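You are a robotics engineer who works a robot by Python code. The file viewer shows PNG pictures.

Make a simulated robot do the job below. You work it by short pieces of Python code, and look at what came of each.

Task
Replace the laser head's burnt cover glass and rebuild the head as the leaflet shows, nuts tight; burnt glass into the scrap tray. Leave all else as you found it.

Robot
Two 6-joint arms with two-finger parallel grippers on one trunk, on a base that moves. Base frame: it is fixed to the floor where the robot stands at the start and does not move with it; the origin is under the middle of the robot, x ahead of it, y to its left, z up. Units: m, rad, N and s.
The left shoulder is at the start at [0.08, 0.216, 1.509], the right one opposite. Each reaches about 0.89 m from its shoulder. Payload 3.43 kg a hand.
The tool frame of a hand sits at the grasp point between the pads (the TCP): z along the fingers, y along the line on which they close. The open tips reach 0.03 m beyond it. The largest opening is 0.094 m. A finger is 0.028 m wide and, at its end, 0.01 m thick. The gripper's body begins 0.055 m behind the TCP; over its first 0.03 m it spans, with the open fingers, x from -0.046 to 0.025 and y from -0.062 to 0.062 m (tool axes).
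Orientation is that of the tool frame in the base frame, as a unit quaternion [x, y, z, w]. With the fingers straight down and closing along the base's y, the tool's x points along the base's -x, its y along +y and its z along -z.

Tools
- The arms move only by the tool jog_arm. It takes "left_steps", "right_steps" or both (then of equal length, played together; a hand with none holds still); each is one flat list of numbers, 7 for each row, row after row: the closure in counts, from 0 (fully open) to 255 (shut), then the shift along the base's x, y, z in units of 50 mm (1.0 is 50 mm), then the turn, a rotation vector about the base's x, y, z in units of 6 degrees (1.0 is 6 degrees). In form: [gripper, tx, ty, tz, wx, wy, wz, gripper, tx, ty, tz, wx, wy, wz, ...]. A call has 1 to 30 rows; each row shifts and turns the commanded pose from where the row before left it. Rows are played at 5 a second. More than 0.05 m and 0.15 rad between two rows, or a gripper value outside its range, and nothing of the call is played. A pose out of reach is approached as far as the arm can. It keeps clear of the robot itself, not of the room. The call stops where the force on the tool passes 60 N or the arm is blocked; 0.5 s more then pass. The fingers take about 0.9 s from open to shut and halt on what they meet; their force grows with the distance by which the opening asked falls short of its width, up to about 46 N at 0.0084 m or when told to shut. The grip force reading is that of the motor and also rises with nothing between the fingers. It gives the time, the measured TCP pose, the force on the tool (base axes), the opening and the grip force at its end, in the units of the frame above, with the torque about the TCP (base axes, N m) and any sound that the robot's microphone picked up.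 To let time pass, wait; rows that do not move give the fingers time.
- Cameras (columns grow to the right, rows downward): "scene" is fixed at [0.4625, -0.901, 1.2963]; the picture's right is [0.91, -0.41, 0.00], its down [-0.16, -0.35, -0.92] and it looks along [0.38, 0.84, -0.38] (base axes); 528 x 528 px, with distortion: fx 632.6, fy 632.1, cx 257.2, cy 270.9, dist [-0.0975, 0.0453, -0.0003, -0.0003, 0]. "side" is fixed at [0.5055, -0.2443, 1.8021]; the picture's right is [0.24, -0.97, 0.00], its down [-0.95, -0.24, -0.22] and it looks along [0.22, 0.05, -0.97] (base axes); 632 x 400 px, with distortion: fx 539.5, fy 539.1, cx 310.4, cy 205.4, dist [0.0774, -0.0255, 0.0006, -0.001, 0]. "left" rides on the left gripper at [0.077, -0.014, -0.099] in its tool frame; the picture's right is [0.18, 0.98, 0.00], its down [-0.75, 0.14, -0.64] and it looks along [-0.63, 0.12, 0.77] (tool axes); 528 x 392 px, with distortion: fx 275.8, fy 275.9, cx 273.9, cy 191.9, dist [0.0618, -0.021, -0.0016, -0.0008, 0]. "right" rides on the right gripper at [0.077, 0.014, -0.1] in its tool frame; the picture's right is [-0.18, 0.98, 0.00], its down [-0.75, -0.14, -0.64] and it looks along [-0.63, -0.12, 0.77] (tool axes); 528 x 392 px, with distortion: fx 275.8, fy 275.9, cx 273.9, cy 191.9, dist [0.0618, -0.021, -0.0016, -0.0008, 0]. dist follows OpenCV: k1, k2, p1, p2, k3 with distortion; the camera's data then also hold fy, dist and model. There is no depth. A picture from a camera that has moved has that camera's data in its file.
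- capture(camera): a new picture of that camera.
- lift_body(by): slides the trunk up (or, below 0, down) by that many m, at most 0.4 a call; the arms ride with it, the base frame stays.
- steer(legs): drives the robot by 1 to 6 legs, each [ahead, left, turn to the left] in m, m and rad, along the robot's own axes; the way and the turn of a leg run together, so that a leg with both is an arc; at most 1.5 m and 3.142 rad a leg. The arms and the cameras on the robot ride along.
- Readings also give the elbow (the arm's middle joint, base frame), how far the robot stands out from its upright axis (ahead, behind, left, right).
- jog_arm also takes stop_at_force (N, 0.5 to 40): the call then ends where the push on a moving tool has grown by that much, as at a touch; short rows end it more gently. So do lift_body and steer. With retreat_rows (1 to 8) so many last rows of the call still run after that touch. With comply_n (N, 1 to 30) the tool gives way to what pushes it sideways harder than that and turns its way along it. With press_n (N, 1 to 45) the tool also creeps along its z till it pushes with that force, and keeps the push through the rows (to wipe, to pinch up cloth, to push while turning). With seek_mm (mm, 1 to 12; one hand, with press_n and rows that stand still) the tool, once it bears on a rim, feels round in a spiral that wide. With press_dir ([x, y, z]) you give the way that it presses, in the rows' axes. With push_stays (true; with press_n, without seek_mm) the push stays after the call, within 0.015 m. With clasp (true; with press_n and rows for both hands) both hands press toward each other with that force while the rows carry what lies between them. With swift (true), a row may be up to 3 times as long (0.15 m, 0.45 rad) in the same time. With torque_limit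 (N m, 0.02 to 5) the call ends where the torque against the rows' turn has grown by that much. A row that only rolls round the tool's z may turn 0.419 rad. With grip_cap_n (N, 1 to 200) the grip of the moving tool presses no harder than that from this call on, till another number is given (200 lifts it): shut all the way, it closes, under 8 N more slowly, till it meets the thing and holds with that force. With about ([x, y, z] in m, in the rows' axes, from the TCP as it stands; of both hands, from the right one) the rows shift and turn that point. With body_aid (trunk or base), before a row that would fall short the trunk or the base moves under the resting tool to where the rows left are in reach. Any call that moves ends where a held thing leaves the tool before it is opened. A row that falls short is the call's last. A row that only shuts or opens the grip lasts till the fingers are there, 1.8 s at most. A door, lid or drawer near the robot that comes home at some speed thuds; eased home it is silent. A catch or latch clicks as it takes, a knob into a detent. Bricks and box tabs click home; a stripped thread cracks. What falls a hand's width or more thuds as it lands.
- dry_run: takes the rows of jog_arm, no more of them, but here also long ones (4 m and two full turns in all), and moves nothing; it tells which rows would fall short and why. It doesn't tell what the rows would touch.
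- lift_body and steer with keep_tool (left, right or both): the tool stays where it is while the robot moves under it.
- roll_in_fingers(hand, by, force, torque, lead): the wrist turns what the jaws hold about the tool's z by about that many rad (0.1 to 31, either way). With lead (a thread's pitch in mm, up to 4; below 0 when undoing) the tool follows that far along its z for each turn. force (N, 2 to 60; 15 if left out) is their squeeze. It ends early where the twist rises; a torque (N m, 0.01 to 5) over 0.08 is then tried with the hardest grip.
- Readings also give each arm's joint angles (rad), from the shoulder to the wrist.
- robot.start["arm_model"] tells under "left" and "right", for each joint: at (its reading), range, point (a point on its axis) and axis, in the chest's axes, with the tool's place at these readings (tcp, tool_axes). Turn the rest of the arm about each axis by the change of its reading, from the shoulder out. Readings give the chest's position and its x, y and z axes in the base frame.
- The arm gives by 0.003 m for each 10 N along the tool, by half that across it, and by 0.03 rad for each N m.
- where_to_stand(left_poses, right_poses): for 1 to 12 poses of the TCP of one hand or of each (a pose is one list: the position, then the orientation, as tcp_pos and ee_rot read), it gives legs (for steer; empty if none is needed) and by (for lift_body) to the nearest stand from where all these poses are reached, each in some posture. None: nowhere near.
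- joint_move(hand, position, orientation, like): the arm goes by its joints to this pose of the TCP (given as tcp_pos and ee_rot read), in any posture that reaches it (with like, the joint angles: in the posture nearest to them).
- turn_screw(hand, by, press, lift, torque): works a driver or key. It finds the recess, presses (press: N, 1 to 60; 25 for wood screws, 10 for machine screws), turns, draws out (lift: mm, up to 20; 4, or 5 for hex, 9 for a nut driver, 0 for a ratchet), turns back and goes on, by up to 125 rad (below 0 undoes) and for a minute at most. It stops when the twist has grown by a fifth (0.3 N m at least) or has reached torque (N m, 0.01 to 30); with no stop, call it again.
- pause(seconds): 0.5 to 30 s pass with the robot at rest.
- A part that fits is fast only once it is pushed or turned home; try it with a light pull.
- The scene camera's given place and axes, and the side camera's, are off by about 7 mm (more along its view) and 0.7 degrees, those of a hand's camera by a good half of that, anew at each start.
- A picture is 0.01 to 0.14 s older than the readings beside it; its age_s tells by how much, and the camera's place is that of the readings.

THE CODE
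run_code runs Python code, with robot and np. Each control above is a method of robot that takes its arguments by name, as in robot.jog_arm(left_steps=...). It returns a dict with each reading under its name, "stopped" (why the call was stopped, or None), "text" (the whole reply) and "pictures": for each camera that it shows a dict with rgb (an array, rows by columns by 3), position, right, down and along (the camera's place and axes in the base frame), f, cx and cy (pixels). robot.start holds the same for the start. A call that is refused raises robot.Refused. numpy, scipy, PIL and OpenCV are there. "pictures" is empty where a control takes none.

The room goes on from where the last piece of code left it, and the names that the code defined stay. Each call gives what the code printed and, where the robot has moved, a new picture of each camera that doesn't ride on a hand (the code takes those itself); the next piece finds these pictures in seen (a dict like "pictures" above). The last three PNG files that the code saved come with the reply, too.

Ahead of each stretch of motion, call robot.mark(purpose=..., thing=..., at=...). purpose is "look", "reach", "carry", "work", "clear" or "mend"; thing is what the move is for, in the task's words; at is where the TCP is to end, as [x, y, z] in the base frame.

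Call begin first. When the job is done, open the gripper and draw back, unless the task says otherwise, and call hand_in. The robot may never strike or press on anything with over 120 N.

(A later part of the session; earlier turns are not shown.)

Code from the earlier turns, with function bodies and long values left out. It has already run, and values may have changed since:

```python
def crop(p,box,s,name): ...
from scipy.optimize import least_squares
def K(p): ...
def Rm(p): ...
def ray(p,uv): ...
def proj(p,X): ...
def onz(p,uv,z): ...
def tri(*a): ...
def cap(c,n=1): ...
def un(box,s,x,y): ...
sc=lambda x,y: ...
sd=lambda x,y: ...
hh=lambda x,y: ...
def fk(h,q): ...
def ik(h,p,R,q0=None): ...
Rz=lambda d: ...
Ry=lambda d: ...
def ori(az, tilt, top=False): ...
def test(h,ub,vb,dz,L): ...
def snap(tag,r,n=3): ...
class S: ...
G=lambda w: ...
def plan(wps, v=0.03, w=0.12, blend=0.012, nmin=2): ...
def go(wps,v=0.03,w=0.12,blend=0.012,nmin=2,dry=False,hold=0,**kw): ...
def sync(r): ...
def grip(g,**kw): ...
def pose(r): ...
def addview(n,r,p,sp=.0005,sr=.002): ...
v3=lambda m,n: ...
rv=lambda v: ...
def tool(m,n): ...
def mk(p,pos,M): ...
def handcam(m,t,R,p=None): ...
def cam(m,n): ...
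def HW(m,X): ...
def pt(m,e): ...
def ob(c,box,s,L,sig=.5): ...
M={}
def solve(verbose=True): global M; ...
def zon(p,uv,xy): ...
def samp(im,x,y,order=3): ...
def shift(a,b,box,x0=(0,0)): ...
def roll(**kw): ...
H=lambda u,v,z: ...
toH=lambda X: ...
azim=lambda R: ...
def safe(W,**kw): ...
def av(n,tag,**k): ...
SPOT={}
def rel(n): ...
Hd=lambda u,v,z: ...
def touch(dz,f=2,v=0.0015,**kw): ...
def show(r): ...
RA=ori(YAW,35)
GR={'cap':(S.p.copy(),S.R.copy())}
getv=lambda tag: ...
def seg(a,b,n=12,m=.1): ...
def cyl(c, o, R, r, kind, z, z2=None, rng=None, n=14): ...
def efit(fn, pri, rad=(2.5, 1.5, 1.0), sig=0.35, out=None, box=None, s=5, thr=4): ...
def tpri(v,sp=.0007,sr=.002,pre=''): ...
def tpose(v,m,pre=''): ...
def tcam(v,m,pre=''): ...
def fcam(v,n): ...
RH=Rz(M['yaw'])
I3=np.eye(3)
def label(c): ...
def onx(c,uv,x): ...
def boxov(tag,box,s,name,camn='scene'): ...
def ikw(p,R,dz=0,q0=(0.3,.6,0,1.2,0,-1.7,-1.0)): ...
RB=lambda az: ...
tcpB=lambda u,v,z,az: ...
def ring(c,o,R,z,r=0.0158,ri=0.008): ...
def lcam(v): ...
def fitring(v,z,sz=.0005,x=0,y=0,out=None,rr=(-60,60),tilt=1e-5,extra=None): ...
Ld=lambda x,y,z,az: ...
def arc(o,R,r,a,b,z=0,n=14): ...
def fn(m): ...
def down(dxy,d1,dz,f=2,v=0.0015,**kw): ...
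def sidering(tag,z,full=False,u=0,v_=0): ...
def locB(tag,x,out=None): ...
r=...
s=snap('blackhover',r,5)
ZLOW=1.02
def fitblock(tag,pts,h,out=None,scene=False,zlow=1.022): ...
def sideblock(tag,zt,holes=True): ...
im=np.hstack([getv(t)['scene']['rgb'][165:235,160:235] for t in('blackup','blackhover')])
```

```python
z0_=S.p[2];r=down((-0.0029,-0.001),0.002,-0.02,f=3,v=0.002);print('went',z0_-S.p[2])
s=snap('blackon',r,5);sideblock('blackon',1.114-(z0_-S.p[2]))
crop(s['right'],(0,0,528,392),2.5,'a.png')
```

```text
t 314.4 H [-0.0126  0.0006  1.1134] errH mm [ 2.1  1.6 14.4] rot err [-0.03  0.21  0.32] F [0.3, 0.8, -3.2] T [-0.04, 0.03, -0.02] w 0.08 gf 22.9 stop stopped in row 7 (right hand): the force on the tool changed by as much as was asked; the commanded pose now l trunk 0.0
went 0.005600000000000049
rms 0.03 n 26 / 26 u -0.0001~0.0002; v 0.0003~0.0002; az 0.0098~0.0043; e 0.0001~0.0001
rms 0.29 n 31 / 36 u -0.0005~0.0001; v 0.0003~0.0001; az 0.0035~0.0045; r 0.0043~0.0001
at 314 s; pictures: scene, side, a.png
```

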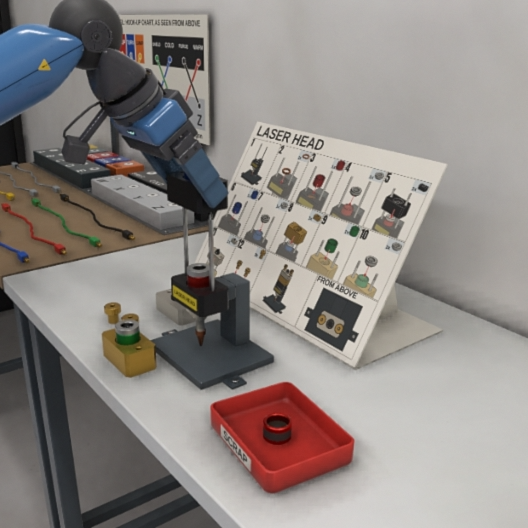

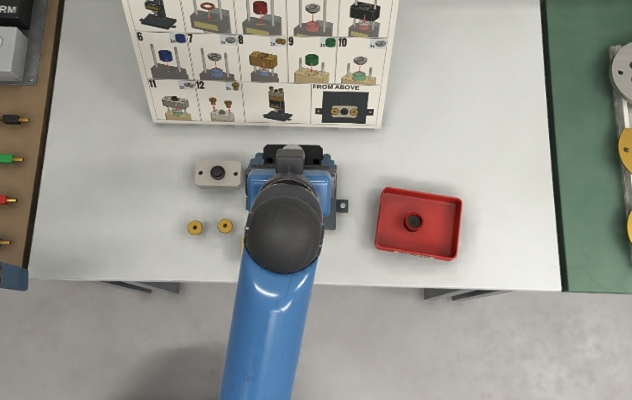

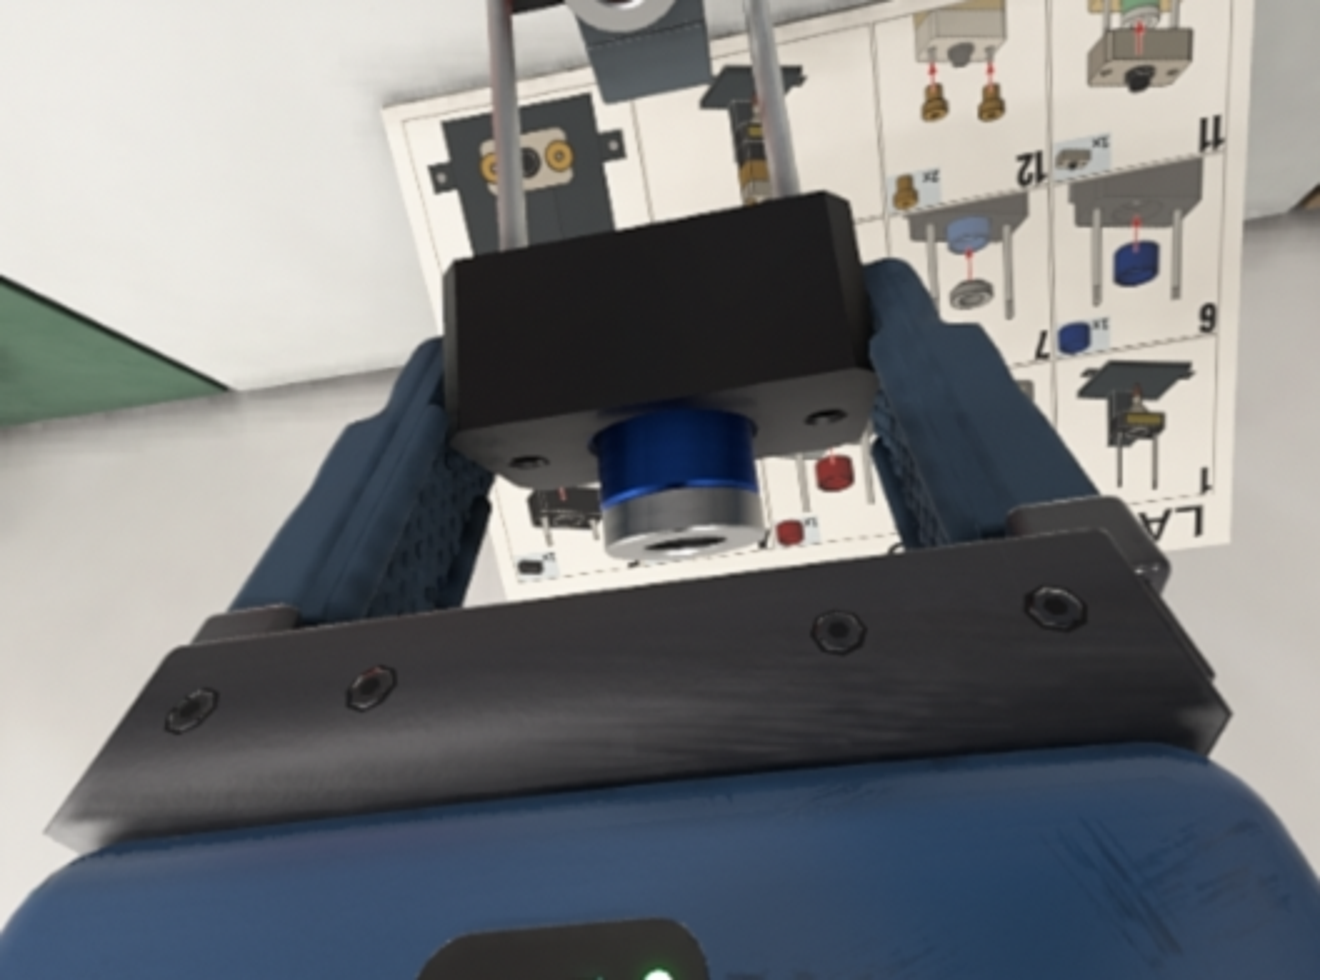

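```python
PB=[(456,260),(825,191),(463,428),(856,365)]
m2=fitblock('blackon',PB,.0348)
z0_=S.p[2];r=down((0.0003,-0.0002),0.0005,-0.014,f=5,v=0.002);print('went',z0_-S.p[2])
s=snap('blackon2',r,5);sideblock('blackon2',S.p[2]-0.005)
crop(s['right'],(0,0,528,392),2.5,'a.png')
```

```text
rms 0.35 n 146 / 150 tu -0.0133~0.0002; tv 0.0002~0.0001; tz 1.1126~0.0002; r0 -0.0006~0.0015; r1 0.0001~0.0019; r2 -0.0000~0.0019; du 0.0137~0.0001; dv 0.0002~0.0001; dz -0.0396~0.0001; au 0.0016~0.0023; av -0.0066~0.0036; az 0.0080~0.0030
  ==> blackon block bottom centre [0.0004 0.0004 1.073 ] tilt deg [ 0.09 -0.38  0.46]
t 316.5 H [-0.0138 -0.0001  1.0981] errH mm [ 0.6  1.1 -1.3] rot err [-0.13  0.09  0.28] F [1.4, 0.8, -2.5] T [-0.03, -0.03, -0.02] w 0.08 gf 23.2 stop  trunk 0.0
went 0.014000000000000012
rms 0.06 n 26 / 26 u -0.0005~0.0002; v 0.0005~0.0002; az 0.0048~0.0044; e 0.0002~0.0001
rms 0.26 n 33 / 36 u -0.0003~0.0002; v 0.0004~0.0001; az 0.0013~0.0048; r 0.0040~0.0001
at 317 s; pictures: scene, side, a.png
```

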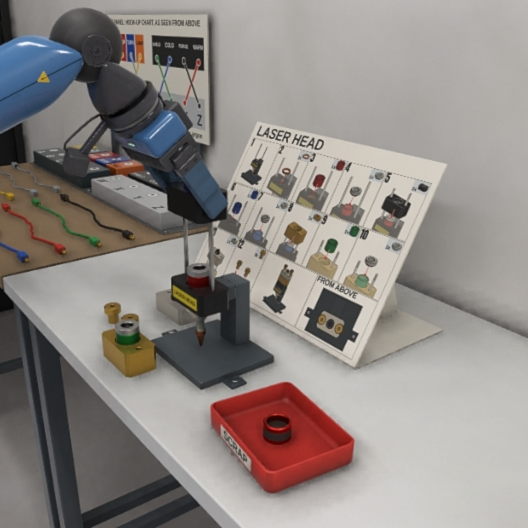

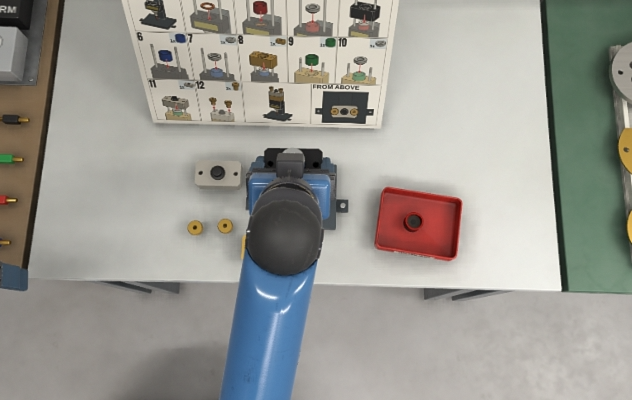

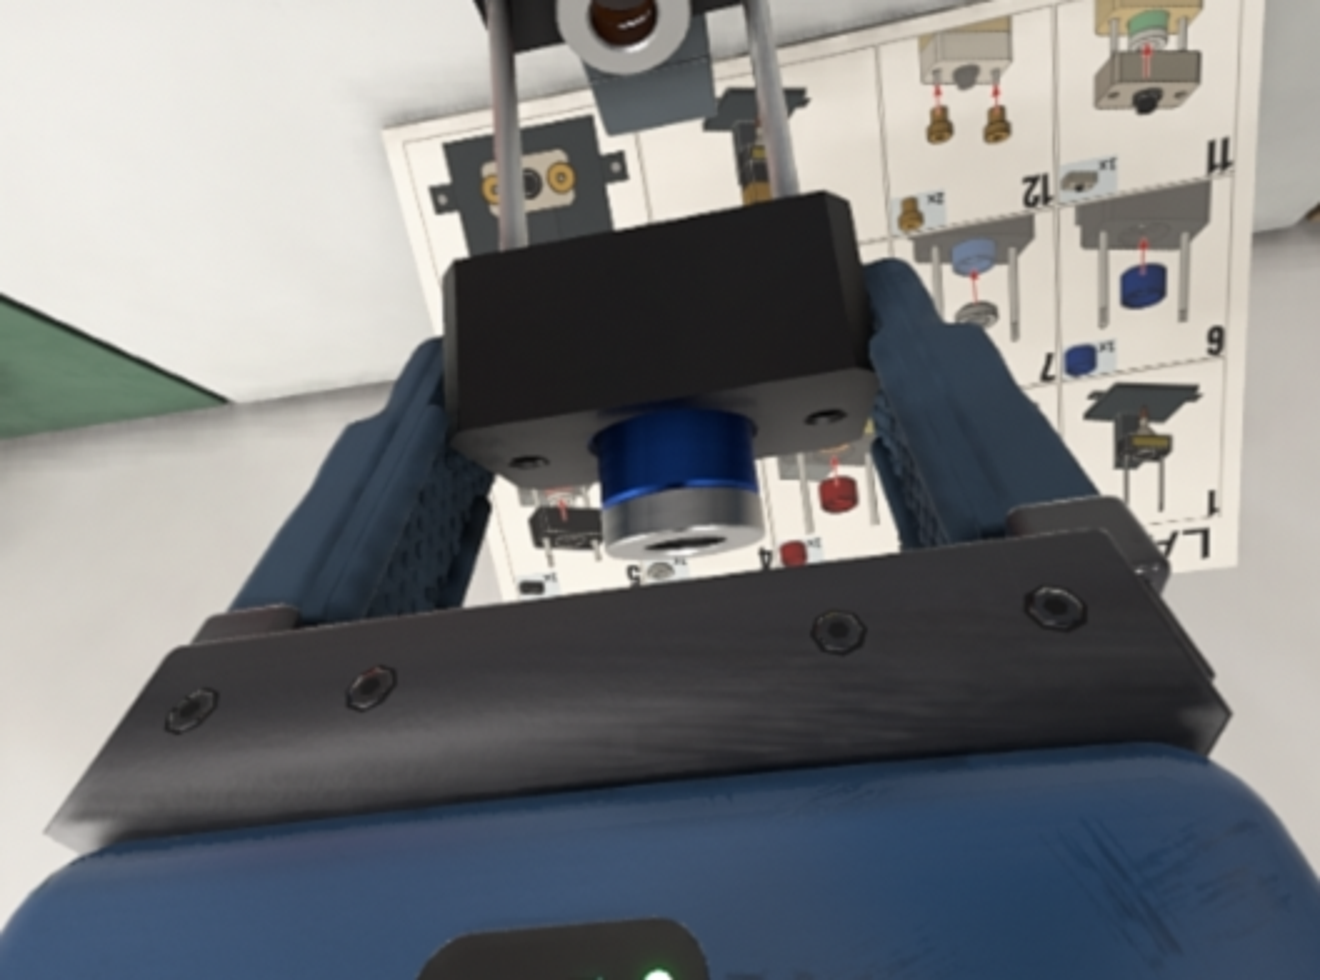

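```python
r=down((0.0006,-0.0003),0.004,1.030-S.p[2],f=6,v=0.005)
if not r['stopped']: r=touch(0.999-S.p[2],f=7,v=0.0025)
s=snap('blackseat',r,5)
crop(s['right'],(0,0,528,392),2.5,'a.png')
im=np.hstack([getv(t)['scene']['rgb'][235:325,160:235] for t in('blackgrip','blackseat')])
crop(np.clip(im*2.2,0,255).astype(np.uint8),(0,0,150,90),10,'b.png')
```

```text
t 320.1 H [-0.0138 -0.0011  1.03  ] errH mm [-0.   0.4  0. ] rot err [-0.03  0.21  0.32] F [-1.3, -0.1, -2.2] T [-0.02, -0.02, -0.07] w 0.08 gf 23.2 stop  trunk 0.0
t 323.5 H [-0.0132  0.0002  1.0046] errH mm [0.6 1.7 5.6] rot err [-0.02  0.1   0.32] F [0.6, -0.8, -1.0] T [0.06, -0.01, -0.04] w 0.08 gf 23.0 stop stopped in row 15 (right hand): the force on the tool changed by as much as was asked; the commanded pose now  trunk 0.0
at 324 s; pictures: scene, side, a.png, b.png
```

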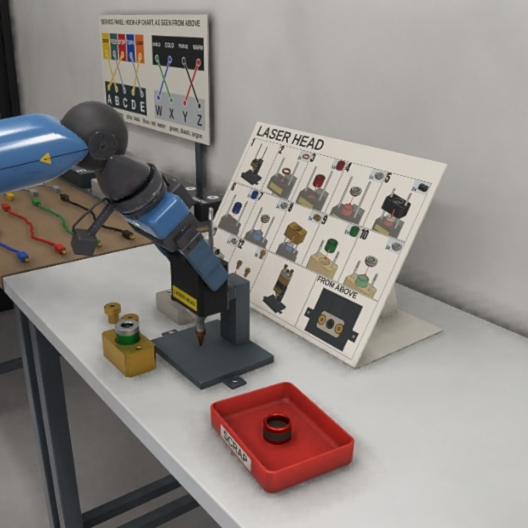

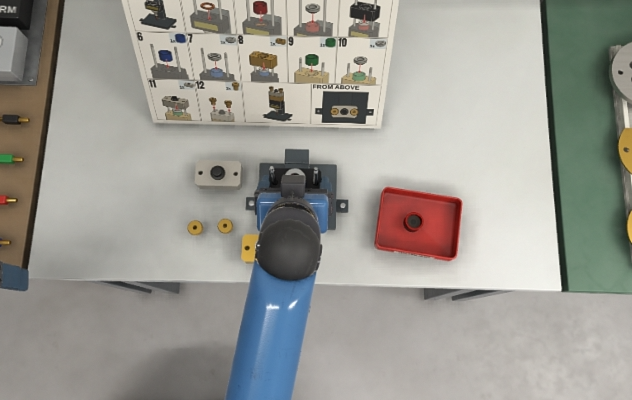

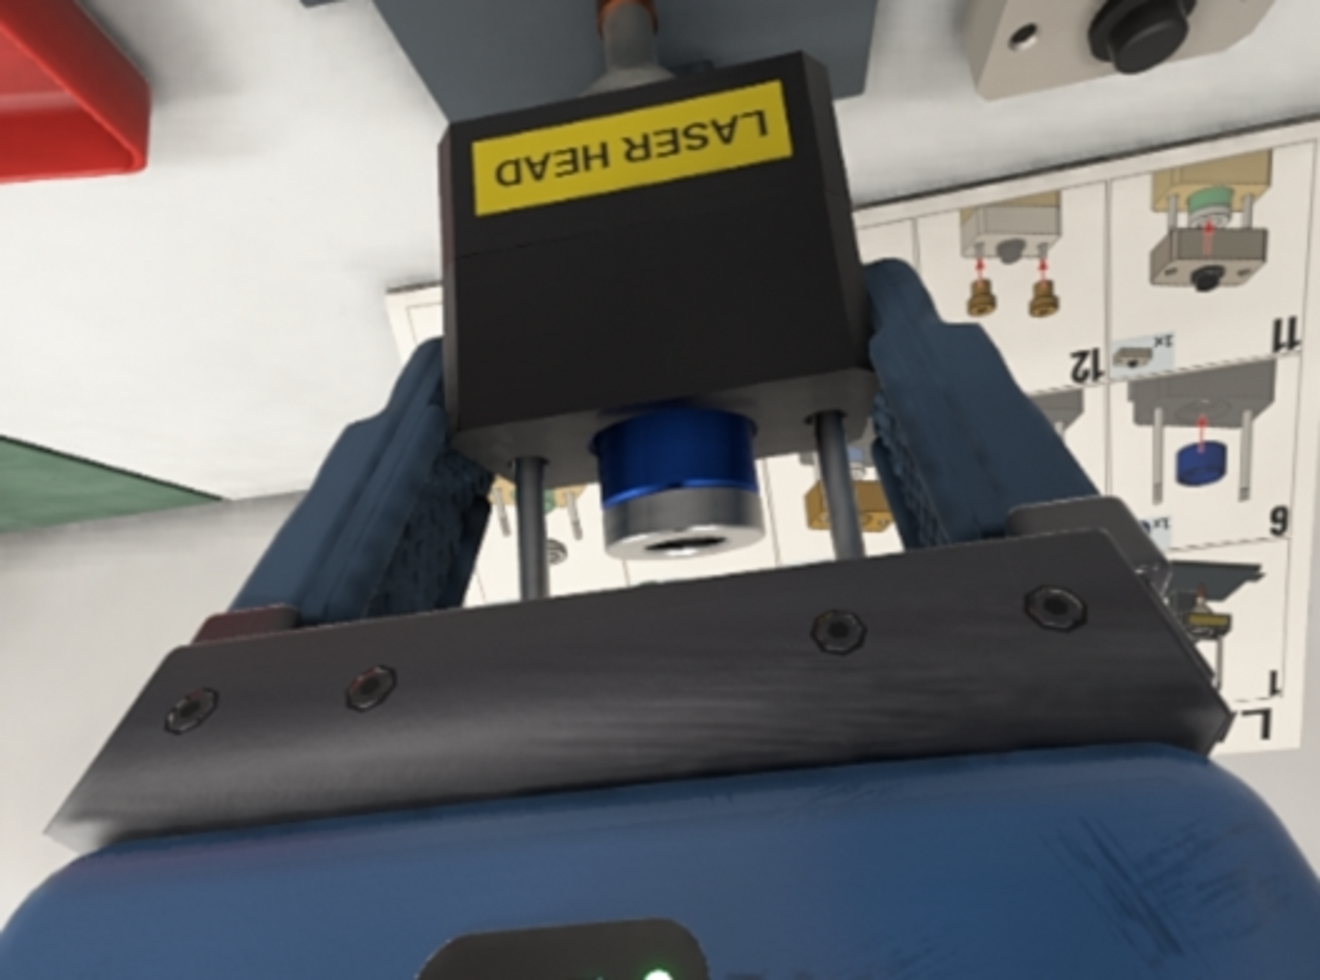

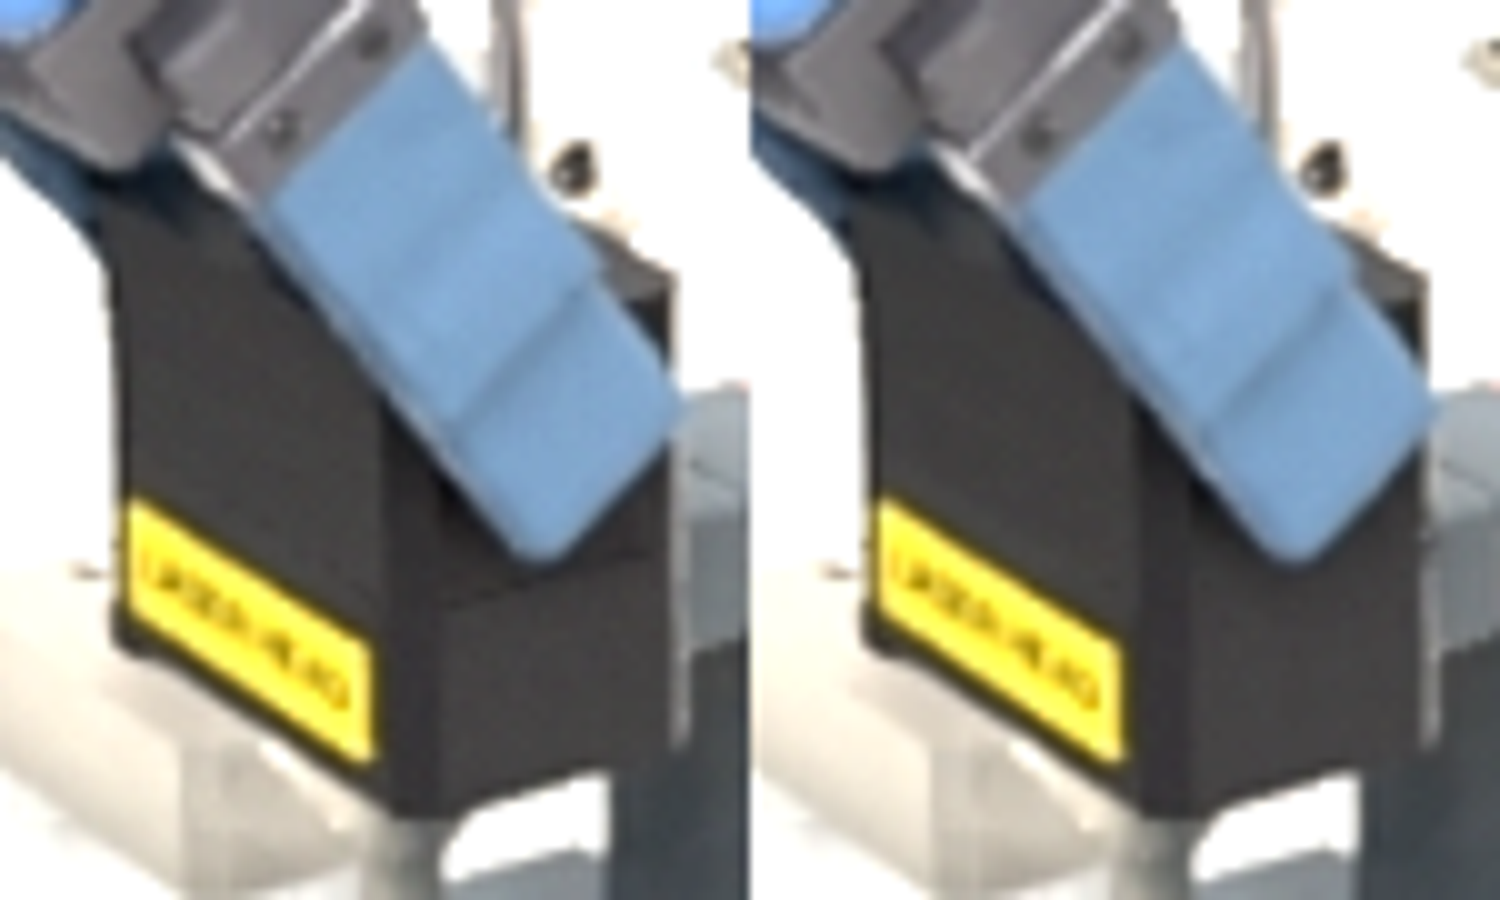

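```python
robot.mark(purpose='clear',thing='black block of the laser head',at=list(H(-0.05,0,1.025)))
grip(0)
S.p=S.p+Hd(0.0006,0.001,-0.0008);S.R=rv(np.radians([-0.05,0.1,0.25]))@S.R
tb=SPOT['gold'][0]+Hd(0.0003,0,-0.0003)
robot.mark(purpose='reach',thing='gold block of the laser head',at=list(tb))
r=safe([(H(-0.05,0,1.022),RA,0),(H(-0.085,0.012,1.015),RA,0),(tb+[0,0,0.075],RA,0),(tb,RA,0)],v=0.02,blend=0.008,hold=2)
s=snap('atgold2',r,5);sidering('atgold2',1.019)
r=grip(255,grip_cap_n=25)
s=snap('goldgrip2',r);crop(s['right'],(0,0,528,392),2.5,'c.png')
assert 0.077<r['right_width']<0.082
robot.mark(purpose='carry',thing='gold block with its lens and spacer',at=list(GR['gold'][0]))
r=safe([(H(-0.098,0.05,0.98),None,255),(H(-0.092,0.04,1.085),None,255),(H(-0.06,0.01,1.13),None,255),(H(-0.0135,0,1.127),None,255),(H(-0.0135,0,1.120),None,255)],v=0.02,blend=.008,hold=3)
s=snap('goldhover',r,5);sideblock('goldhover',S.p[2]-0.0055)
crop(s['right'],(0,0,528,392),2.5,'a.png')
im=np.hstack([getv(t)['scene']['rgb'][225:315,160:235] for t in('golddown','atgold2')])
crop(np.clip(im*1.8,0,255).astype(np.uint8),(0,0,150,90),10,'b.png')
```

```text
t 324.3 H [-0.0127  0.0003  1.0041] errH mm [ 1.1  1.8 -0.5] rot err [-0.   -0.01  0.31] F [-0.45, 0.26, -0.28] T [0.01, -0.02, -0.02] w 0.0941 gf 0.0 stop  trunk 0.0
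t 328.0 H [-0.0985  0.0515  0.8898] errH mm [-0.8  1.5 -0.2] rot err [ 0.01  0.1  -0.15] F [-0.02, 0.07, 0.29] T [0.01, 0.01, 0.01] w 0.0941 gf 0.2 stop  trunk 0.0
rms 0.12 n 48 / 48 u 0.0009~0.0001; v 0.0002~0.0001; r 0.0160~0.0001; ri 0.0087~0.0001
t 329.3 H [-0.098   0.052   0.8874] errH mm [-0.3  2.  -2.6] rot err [-0.08  0.24 -0.3 ] F [-0.25, 0.11, 0.06] T [-0.03, 0.01, 0.0] w 0.0798 gf 22.3 stop  trunk 0.0
t 333.8 H [-0.0118 -0.0014  1.1192] errH mm [ 1.7 -1.4 -0.8] rot err [ 0.03  0.25 -0.27] F [-0.02, 0.09, -2.98] T [0.01, 0.04, 0.03] w 0.0798 gf 23.4 stop  trunk 0.0
rms 0.07 n 26 / 26 u 0.0008~0.0002; v -0.0005~0.0002; az 0.0003~0.0043; e 0.0003~0.0001
rms 0.15 n 36 / 36 u 0.0009~0.0001; v -0.0005~0.0001; az -0.0033~0.0040; r 0.0041~0.0001
at 334 s; pictures: scene, side, c.png, a.png, b.png
```

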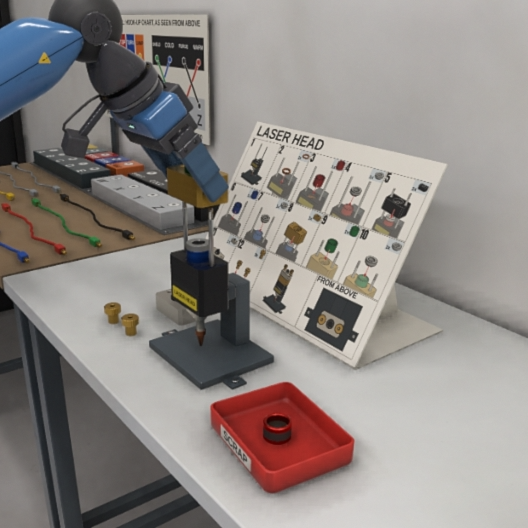

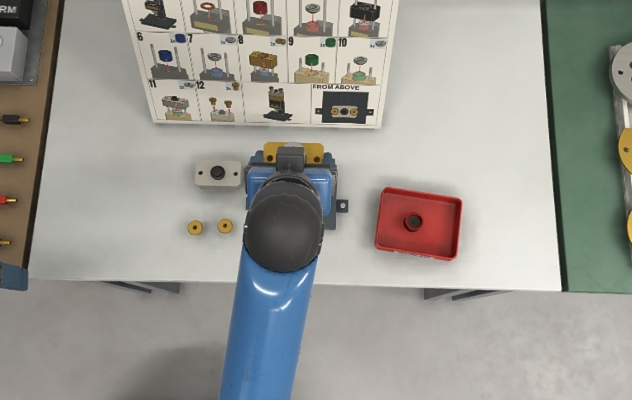

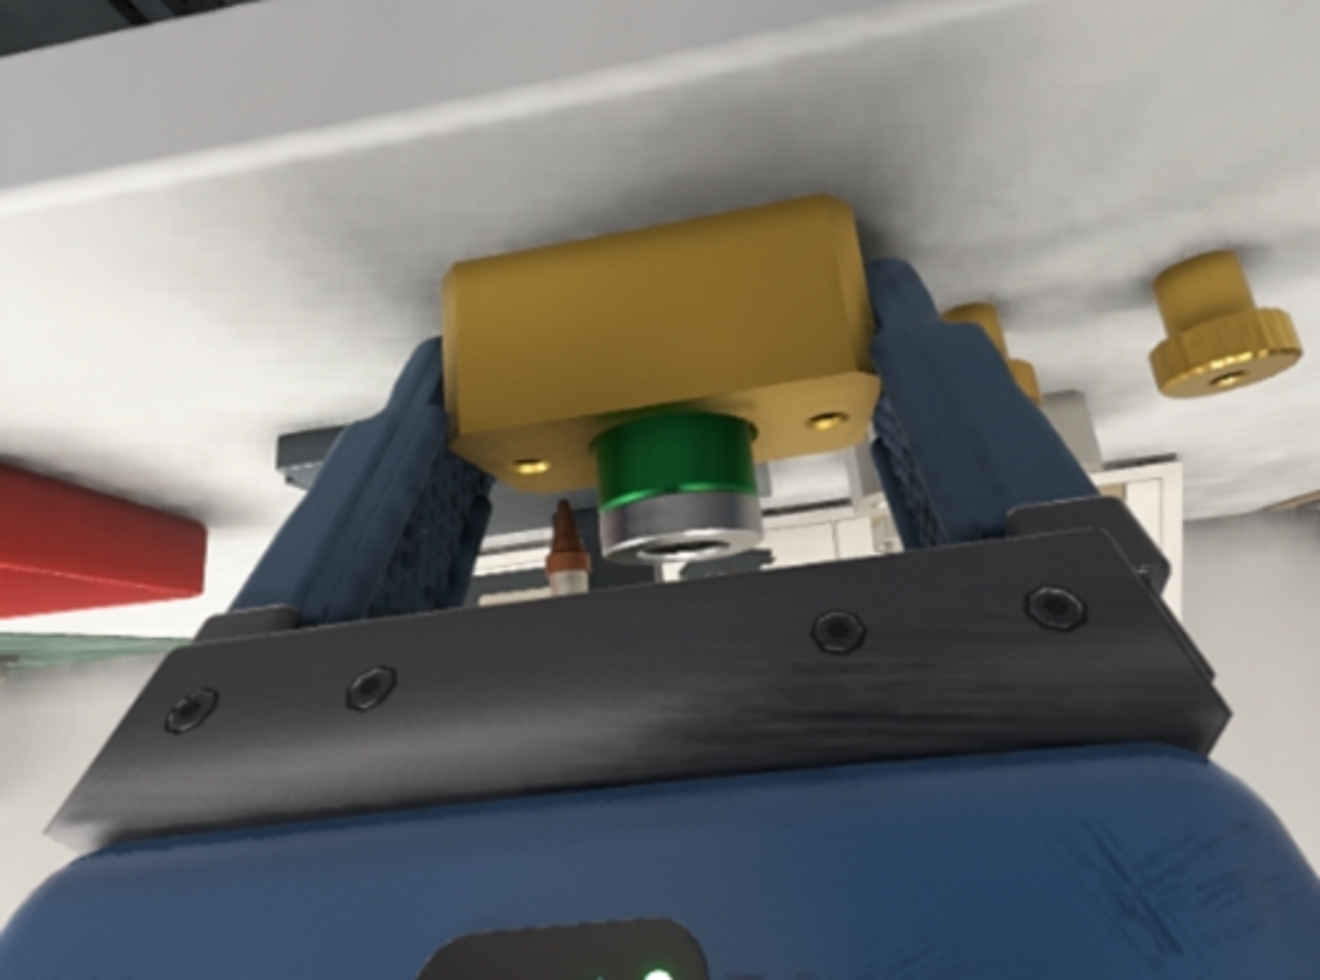

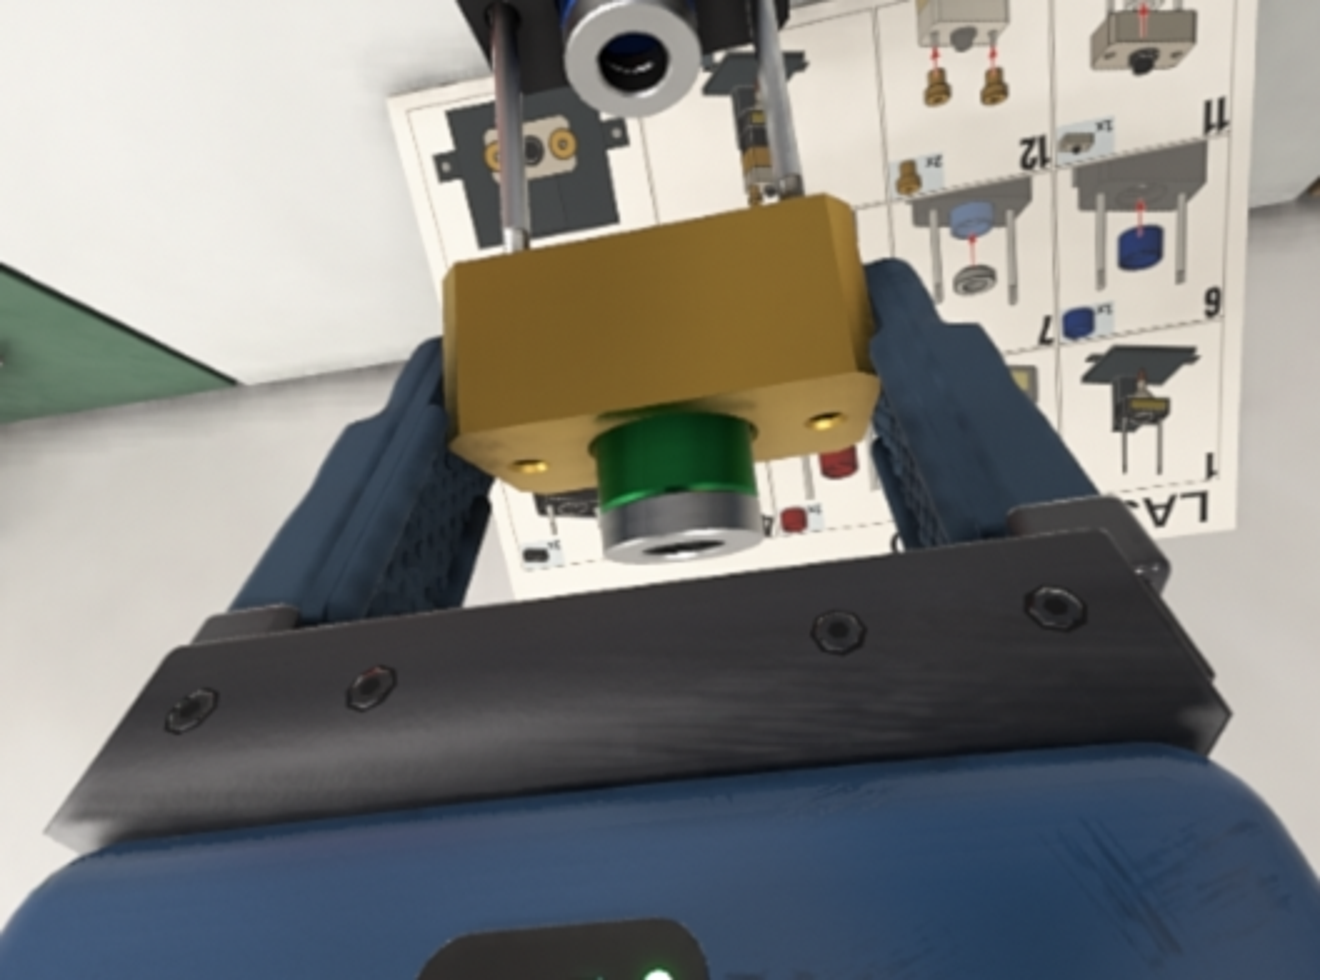

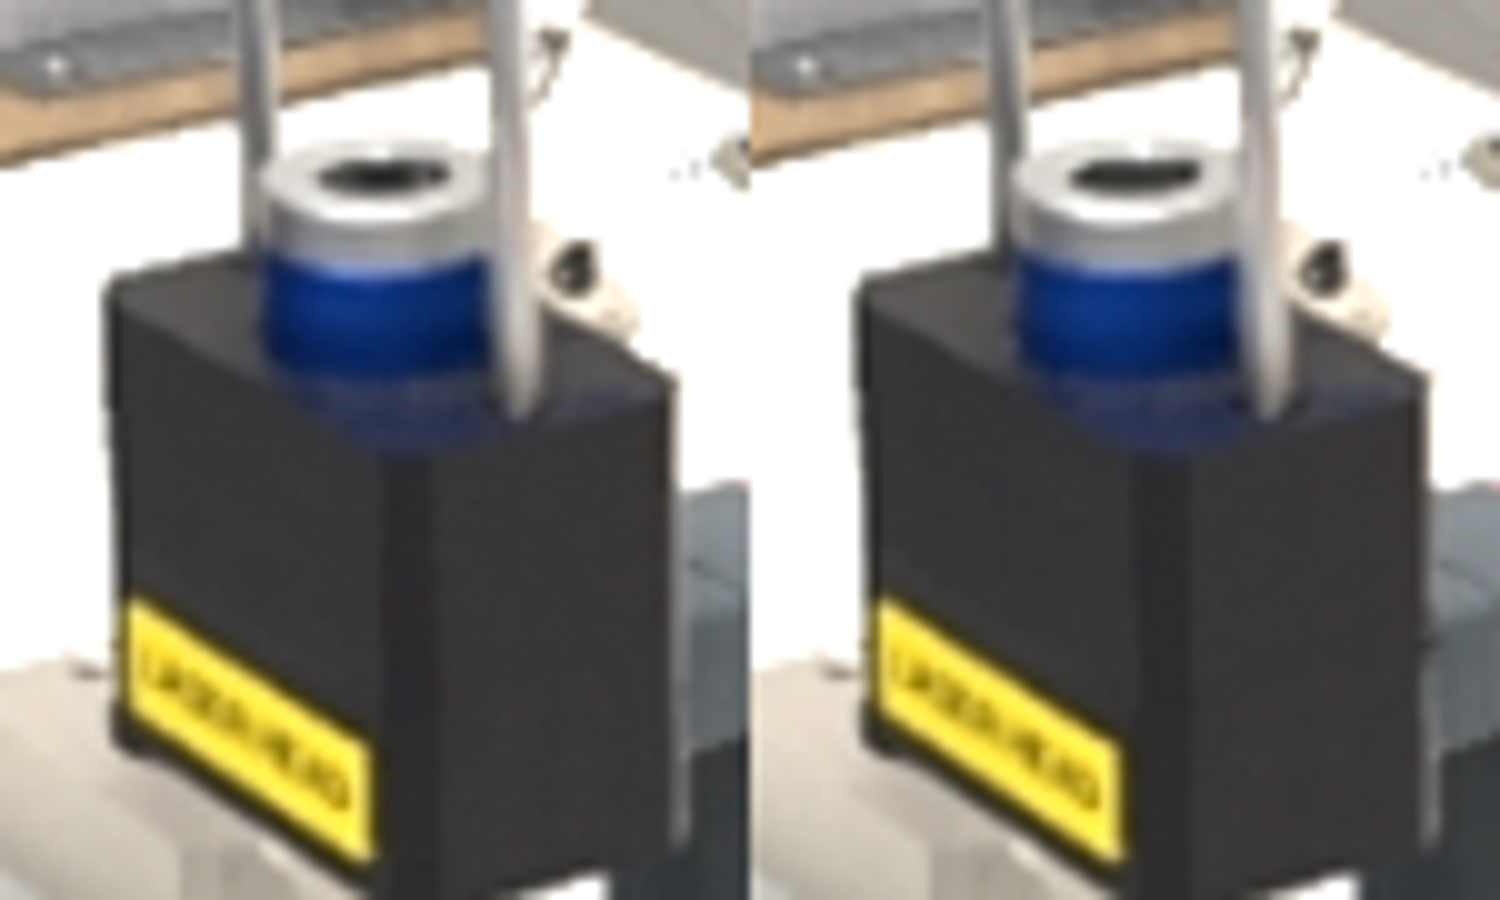

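```python
m2=fitblock('goldhover',[(456,264),(825,194),(463,432),(856,370)],.0348,zlow=1.03)
r=down((-0.0007,0.0005),0.002,-0.016,f=5,v=0.002)
if not r['stopped']:
    s=snap('goldon',r);sideblock('goldon',S.p[2]-0.005)
    r=down((0.0002,0),0.003,1.033-S.p[2],f=7,v=0.0035)
s=snap('goldseat',r,5)
crop(s['right'],(0,0,528,392),2.5,'a.png')
im=np.hstack([getv(t)['scene']['rgb'][205:295,160:235] for t in('goldgrip','goldseat')])
crop(np.clip(im*1.5,0,255).astype(np.uint8),(0,0,150,90),10,'b.png')
```

```text
rms 0.33 n 142 / 150 tu -0.0125~0.0002; tv -0.0007~0.0001; tz 1.1190~0.0002; r0 -0.0010~0.0016; r1 0.0002~0.0018; r2 -0.0000~0.0018; du 0.0135~0.0001; dv 0.0001~0.0001; dz -0.0388~0.0001; au 0.0020~0.0023; av -0.0069~0.0036; az 0.0006~0.0028
  ==> goldhover block bottom centre [ 0.001  -0.0005  1.0803] tilt deg [ 0.12 -0.39  0.04]
t 336.7 H [-0.0129 -0.0003  1.1035] errH mm [ 1.3 -0.8 -0.5] rot err [-0.08  0.24 -0.3 ] F [1.4, -0.4, -2.6] T [-0.06, 0.06, -0.03] w 0.0798 gf 22.4 stop  trunk 0.0
rms 0.08 n 26 / 26 u -0.0007~0.0002; v 0.0007~0.0002; az -0.0032~0.0045; e 0.0003~0.0002
rms 0.18 n 36 / 36 u -0.0006~0.0001; v 0.0008~0.0001; az -0.0023~0.0042; r 0.0041~0.0001
t 341.7 H [-0.0134  0.0008  1.0379] errH mm [0.6 0.3 4.9] rot err [-0.05 -0.02 -0.3 ] F [3.1, -2.4, -2.0] T [0.01, -0.06, -0.01] w 0.0798 gf 23.0 stop stopped in row 23 (right hand): the force on the tool changed by as much as was asked; the commanded pose now  trunk 0.0
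at 342 s; pictures: scene, side, a.png, b.png
```

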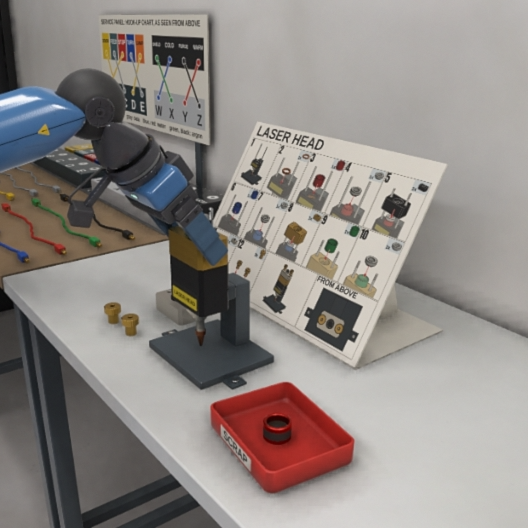

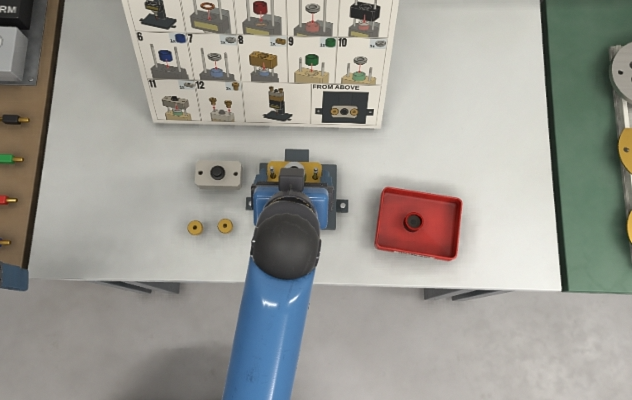

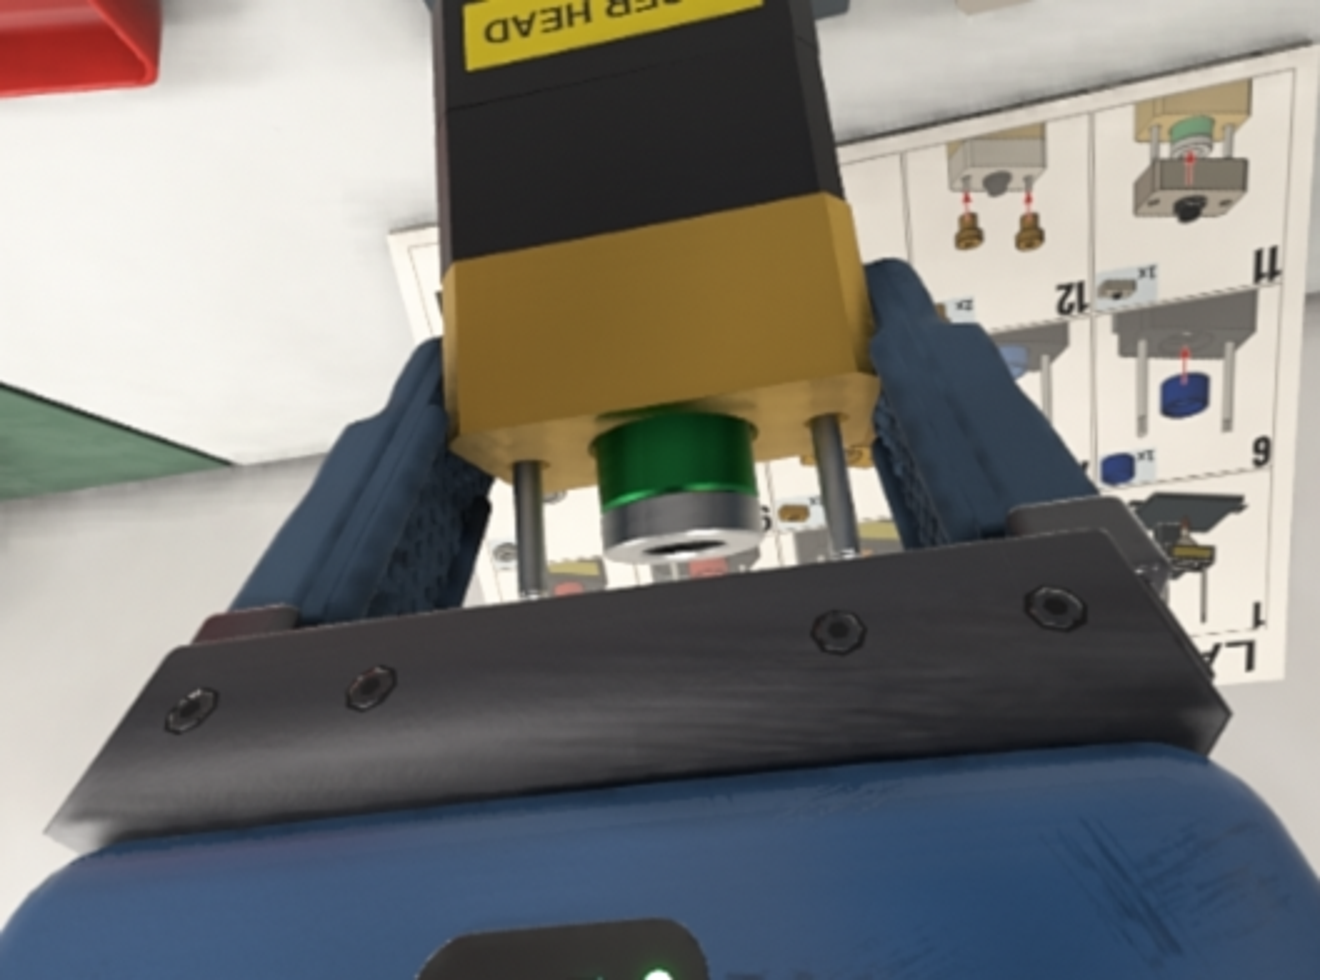

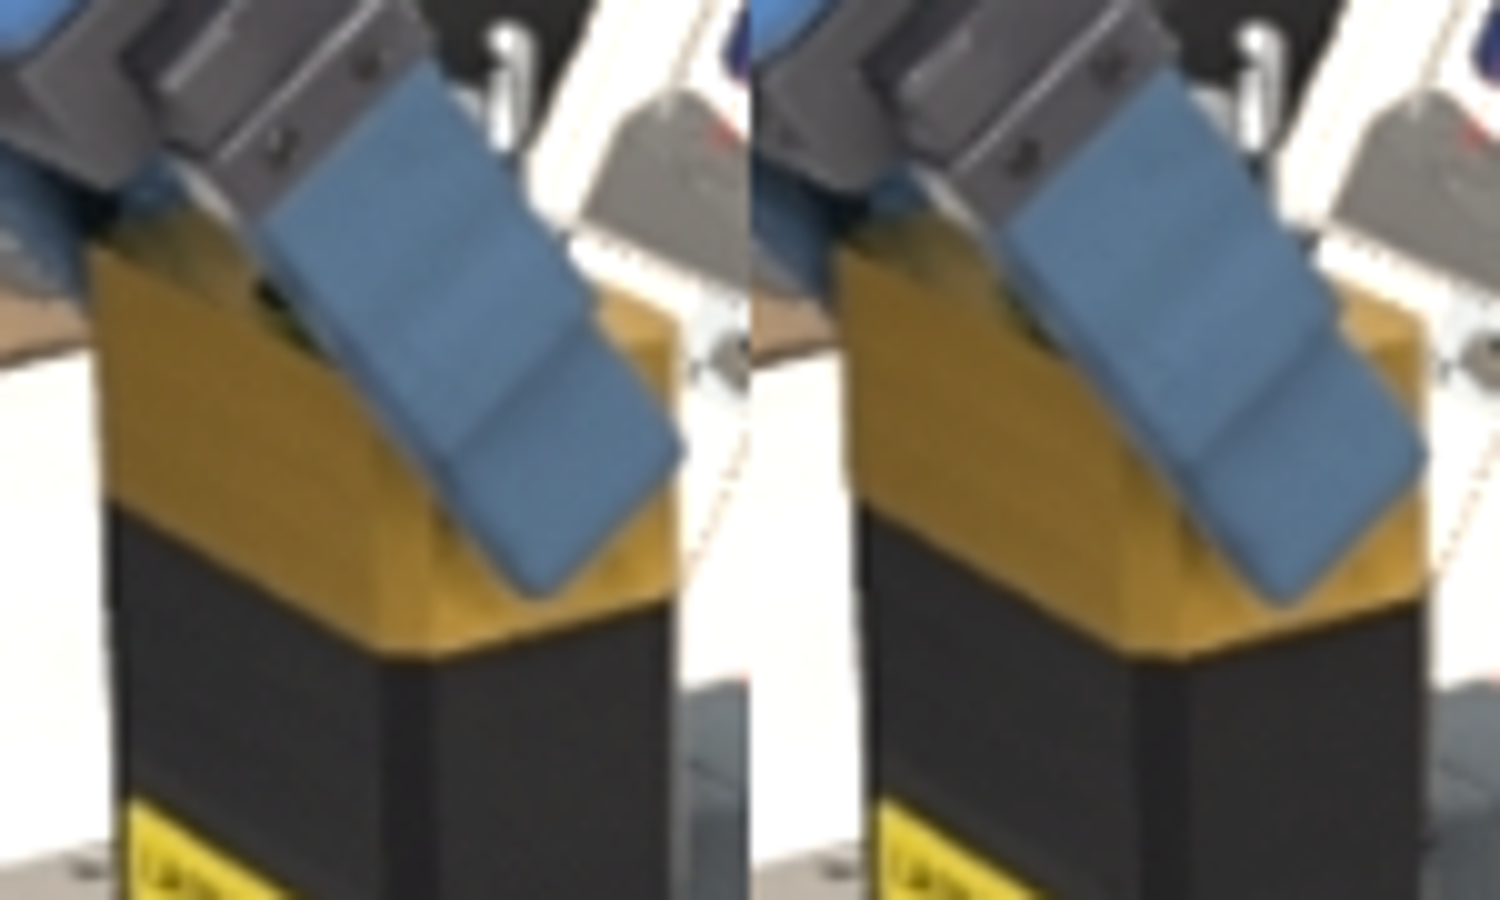

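```python
r=go([(S.p+Hd(0.0009,-0.0009,0),None,255)],nmin=1)
robot.mark(purpose='clear',thing='gold block of the laser head',at=list(H(-0.045,0,1.075)))
grip(0)
S.p=S.p+Hd(0.0003,0,-0.0003);S.R=rv(np.radians([-0.03,0.1,-0.2]))@S.R
tb=SPOT['cap'][0]+Hd(0,0,0.0003)
robot.mark(purpose='reach',thing='top cap of the laser head',at=list(tb))
r=safe([(H(-0.045,0,1.075),RA,0),(H(-0.07,0.02,1.085),RA,0),(H(-0.06,0.128,1.04),RA,0),(tb+Hd(-0.010,0,0.06),RA,0),(tb,RA,0)],v=0.022,blend=0.008,hold=2)
s=snap('atcap2',r,5);sidering('atcap2',1.0538);sidering('capdown',1.0538)
r=grip(255,grip_cap_n=25)
s=snap('capgrip2',r);crop(s['right'],(0,0,528,392),2.5,'c.png')
assert 0.077<r['right_width']<0.082
robot.mark(purpose='carry',thing='top cap of the laser head',at=list(GR['cap'][0]))
r=safe([(H(0.04,0.14,0.98),None,255),(H(0.025,0.135,1.095),None,255),(H(0,0.07,1.131),None,255),(H(-0.0095,0,1.126),None,255),(H(-0.0095,0,1.119),None,255)],v=0.022,blend=.008,hold=3)
s=snap('caphover',r,5);sideblock('caphover',S.p[2]-0.012)
crop(s['right'],(0,0,528,392),2.5,'a.png')
im=np.hstack([getv(t)['scene']['rgb'][195:285,160:235] for t in('capdown','atcap2')])
crop(np.clip(im*1.4,0,255).astype(np.uint8),(0,0,150,90),10,'b.png')
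```

```text
t 343.0 H [-0.0128  0.0003  1.0389] errH mm [0.3 0.7 1. ] rot err [-0.06  0.09 -0.3 ] F [-0.3, -0.7, -3.7] T [-0.02, 0.04, -0.02] w 0.0798 gf 22.8 stop  trunk 0.0
t 344.4 H [-0.0122  0.0009  1.0374] errH mm [ 0.9  1.3 -0.5] rot err [-0.08  0.24 -0.3 ] F [-0.34, -0.34, -0.82] T [0.01, -0.01, 0.0] w 0.0939 gf 0.0 stop  trunk 0.0
t 349.1 H [0.0392 0.1421 0.8868] errH mm [-0.8  2.1 -0.4] rot err [-0.19 -0.03  0.13] F [-0.17, 0.2, -0.12] T [0.0, 0.01, 0.01] w 0.0939 gf 0.0 stop  trunk 0.0
rms 0.18 n 48 / 48 u 0.0006~0.0001; v 0.0002~0.0001; r 0.0159~0.0001; ri 0.0085~0.0001
rms 0.2 n 48 / 48 u 0.0002~0.0001; v 0.0000~0.0001; r 0.0159~0.0001; ri 0.0085~0.0001
t 350.2 H [0.0412 0.14   0.8878] errH mm [ 1.2 -0.   0.6] rot err [-0.19 -0.03  0.13] F [0.17, -0.27, 0.49] T [0.02, 0.01, 0.0] w 0.0801 gf 23.1 stop  trunk 0.0
t 354.7 H [-0.0102 -0.0002  1.1195] errH mm [-0.7 -0.2  0.5] rot err [-0.18 -0.14  0.13] F [0.09, -0.33, -2.39] T [0.0, 0.04, 0.0] w 0.0801 gf 22.3 stop  trunk 0.0
rms 0.16 n 26 / 26 u -0.0007~0.0002; v -0.0003~0.0002; az 0.0042~0.0045; e 0.0005~0.0002
rms 0.31 n 26 / 36 u -0.0015~0.0002; v -0.0007~0.0002; az -0.0004~0.0049; r 0.0046~0.0001
at 355 s; pictures: scene, side, c.png, a.png, b.png
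```

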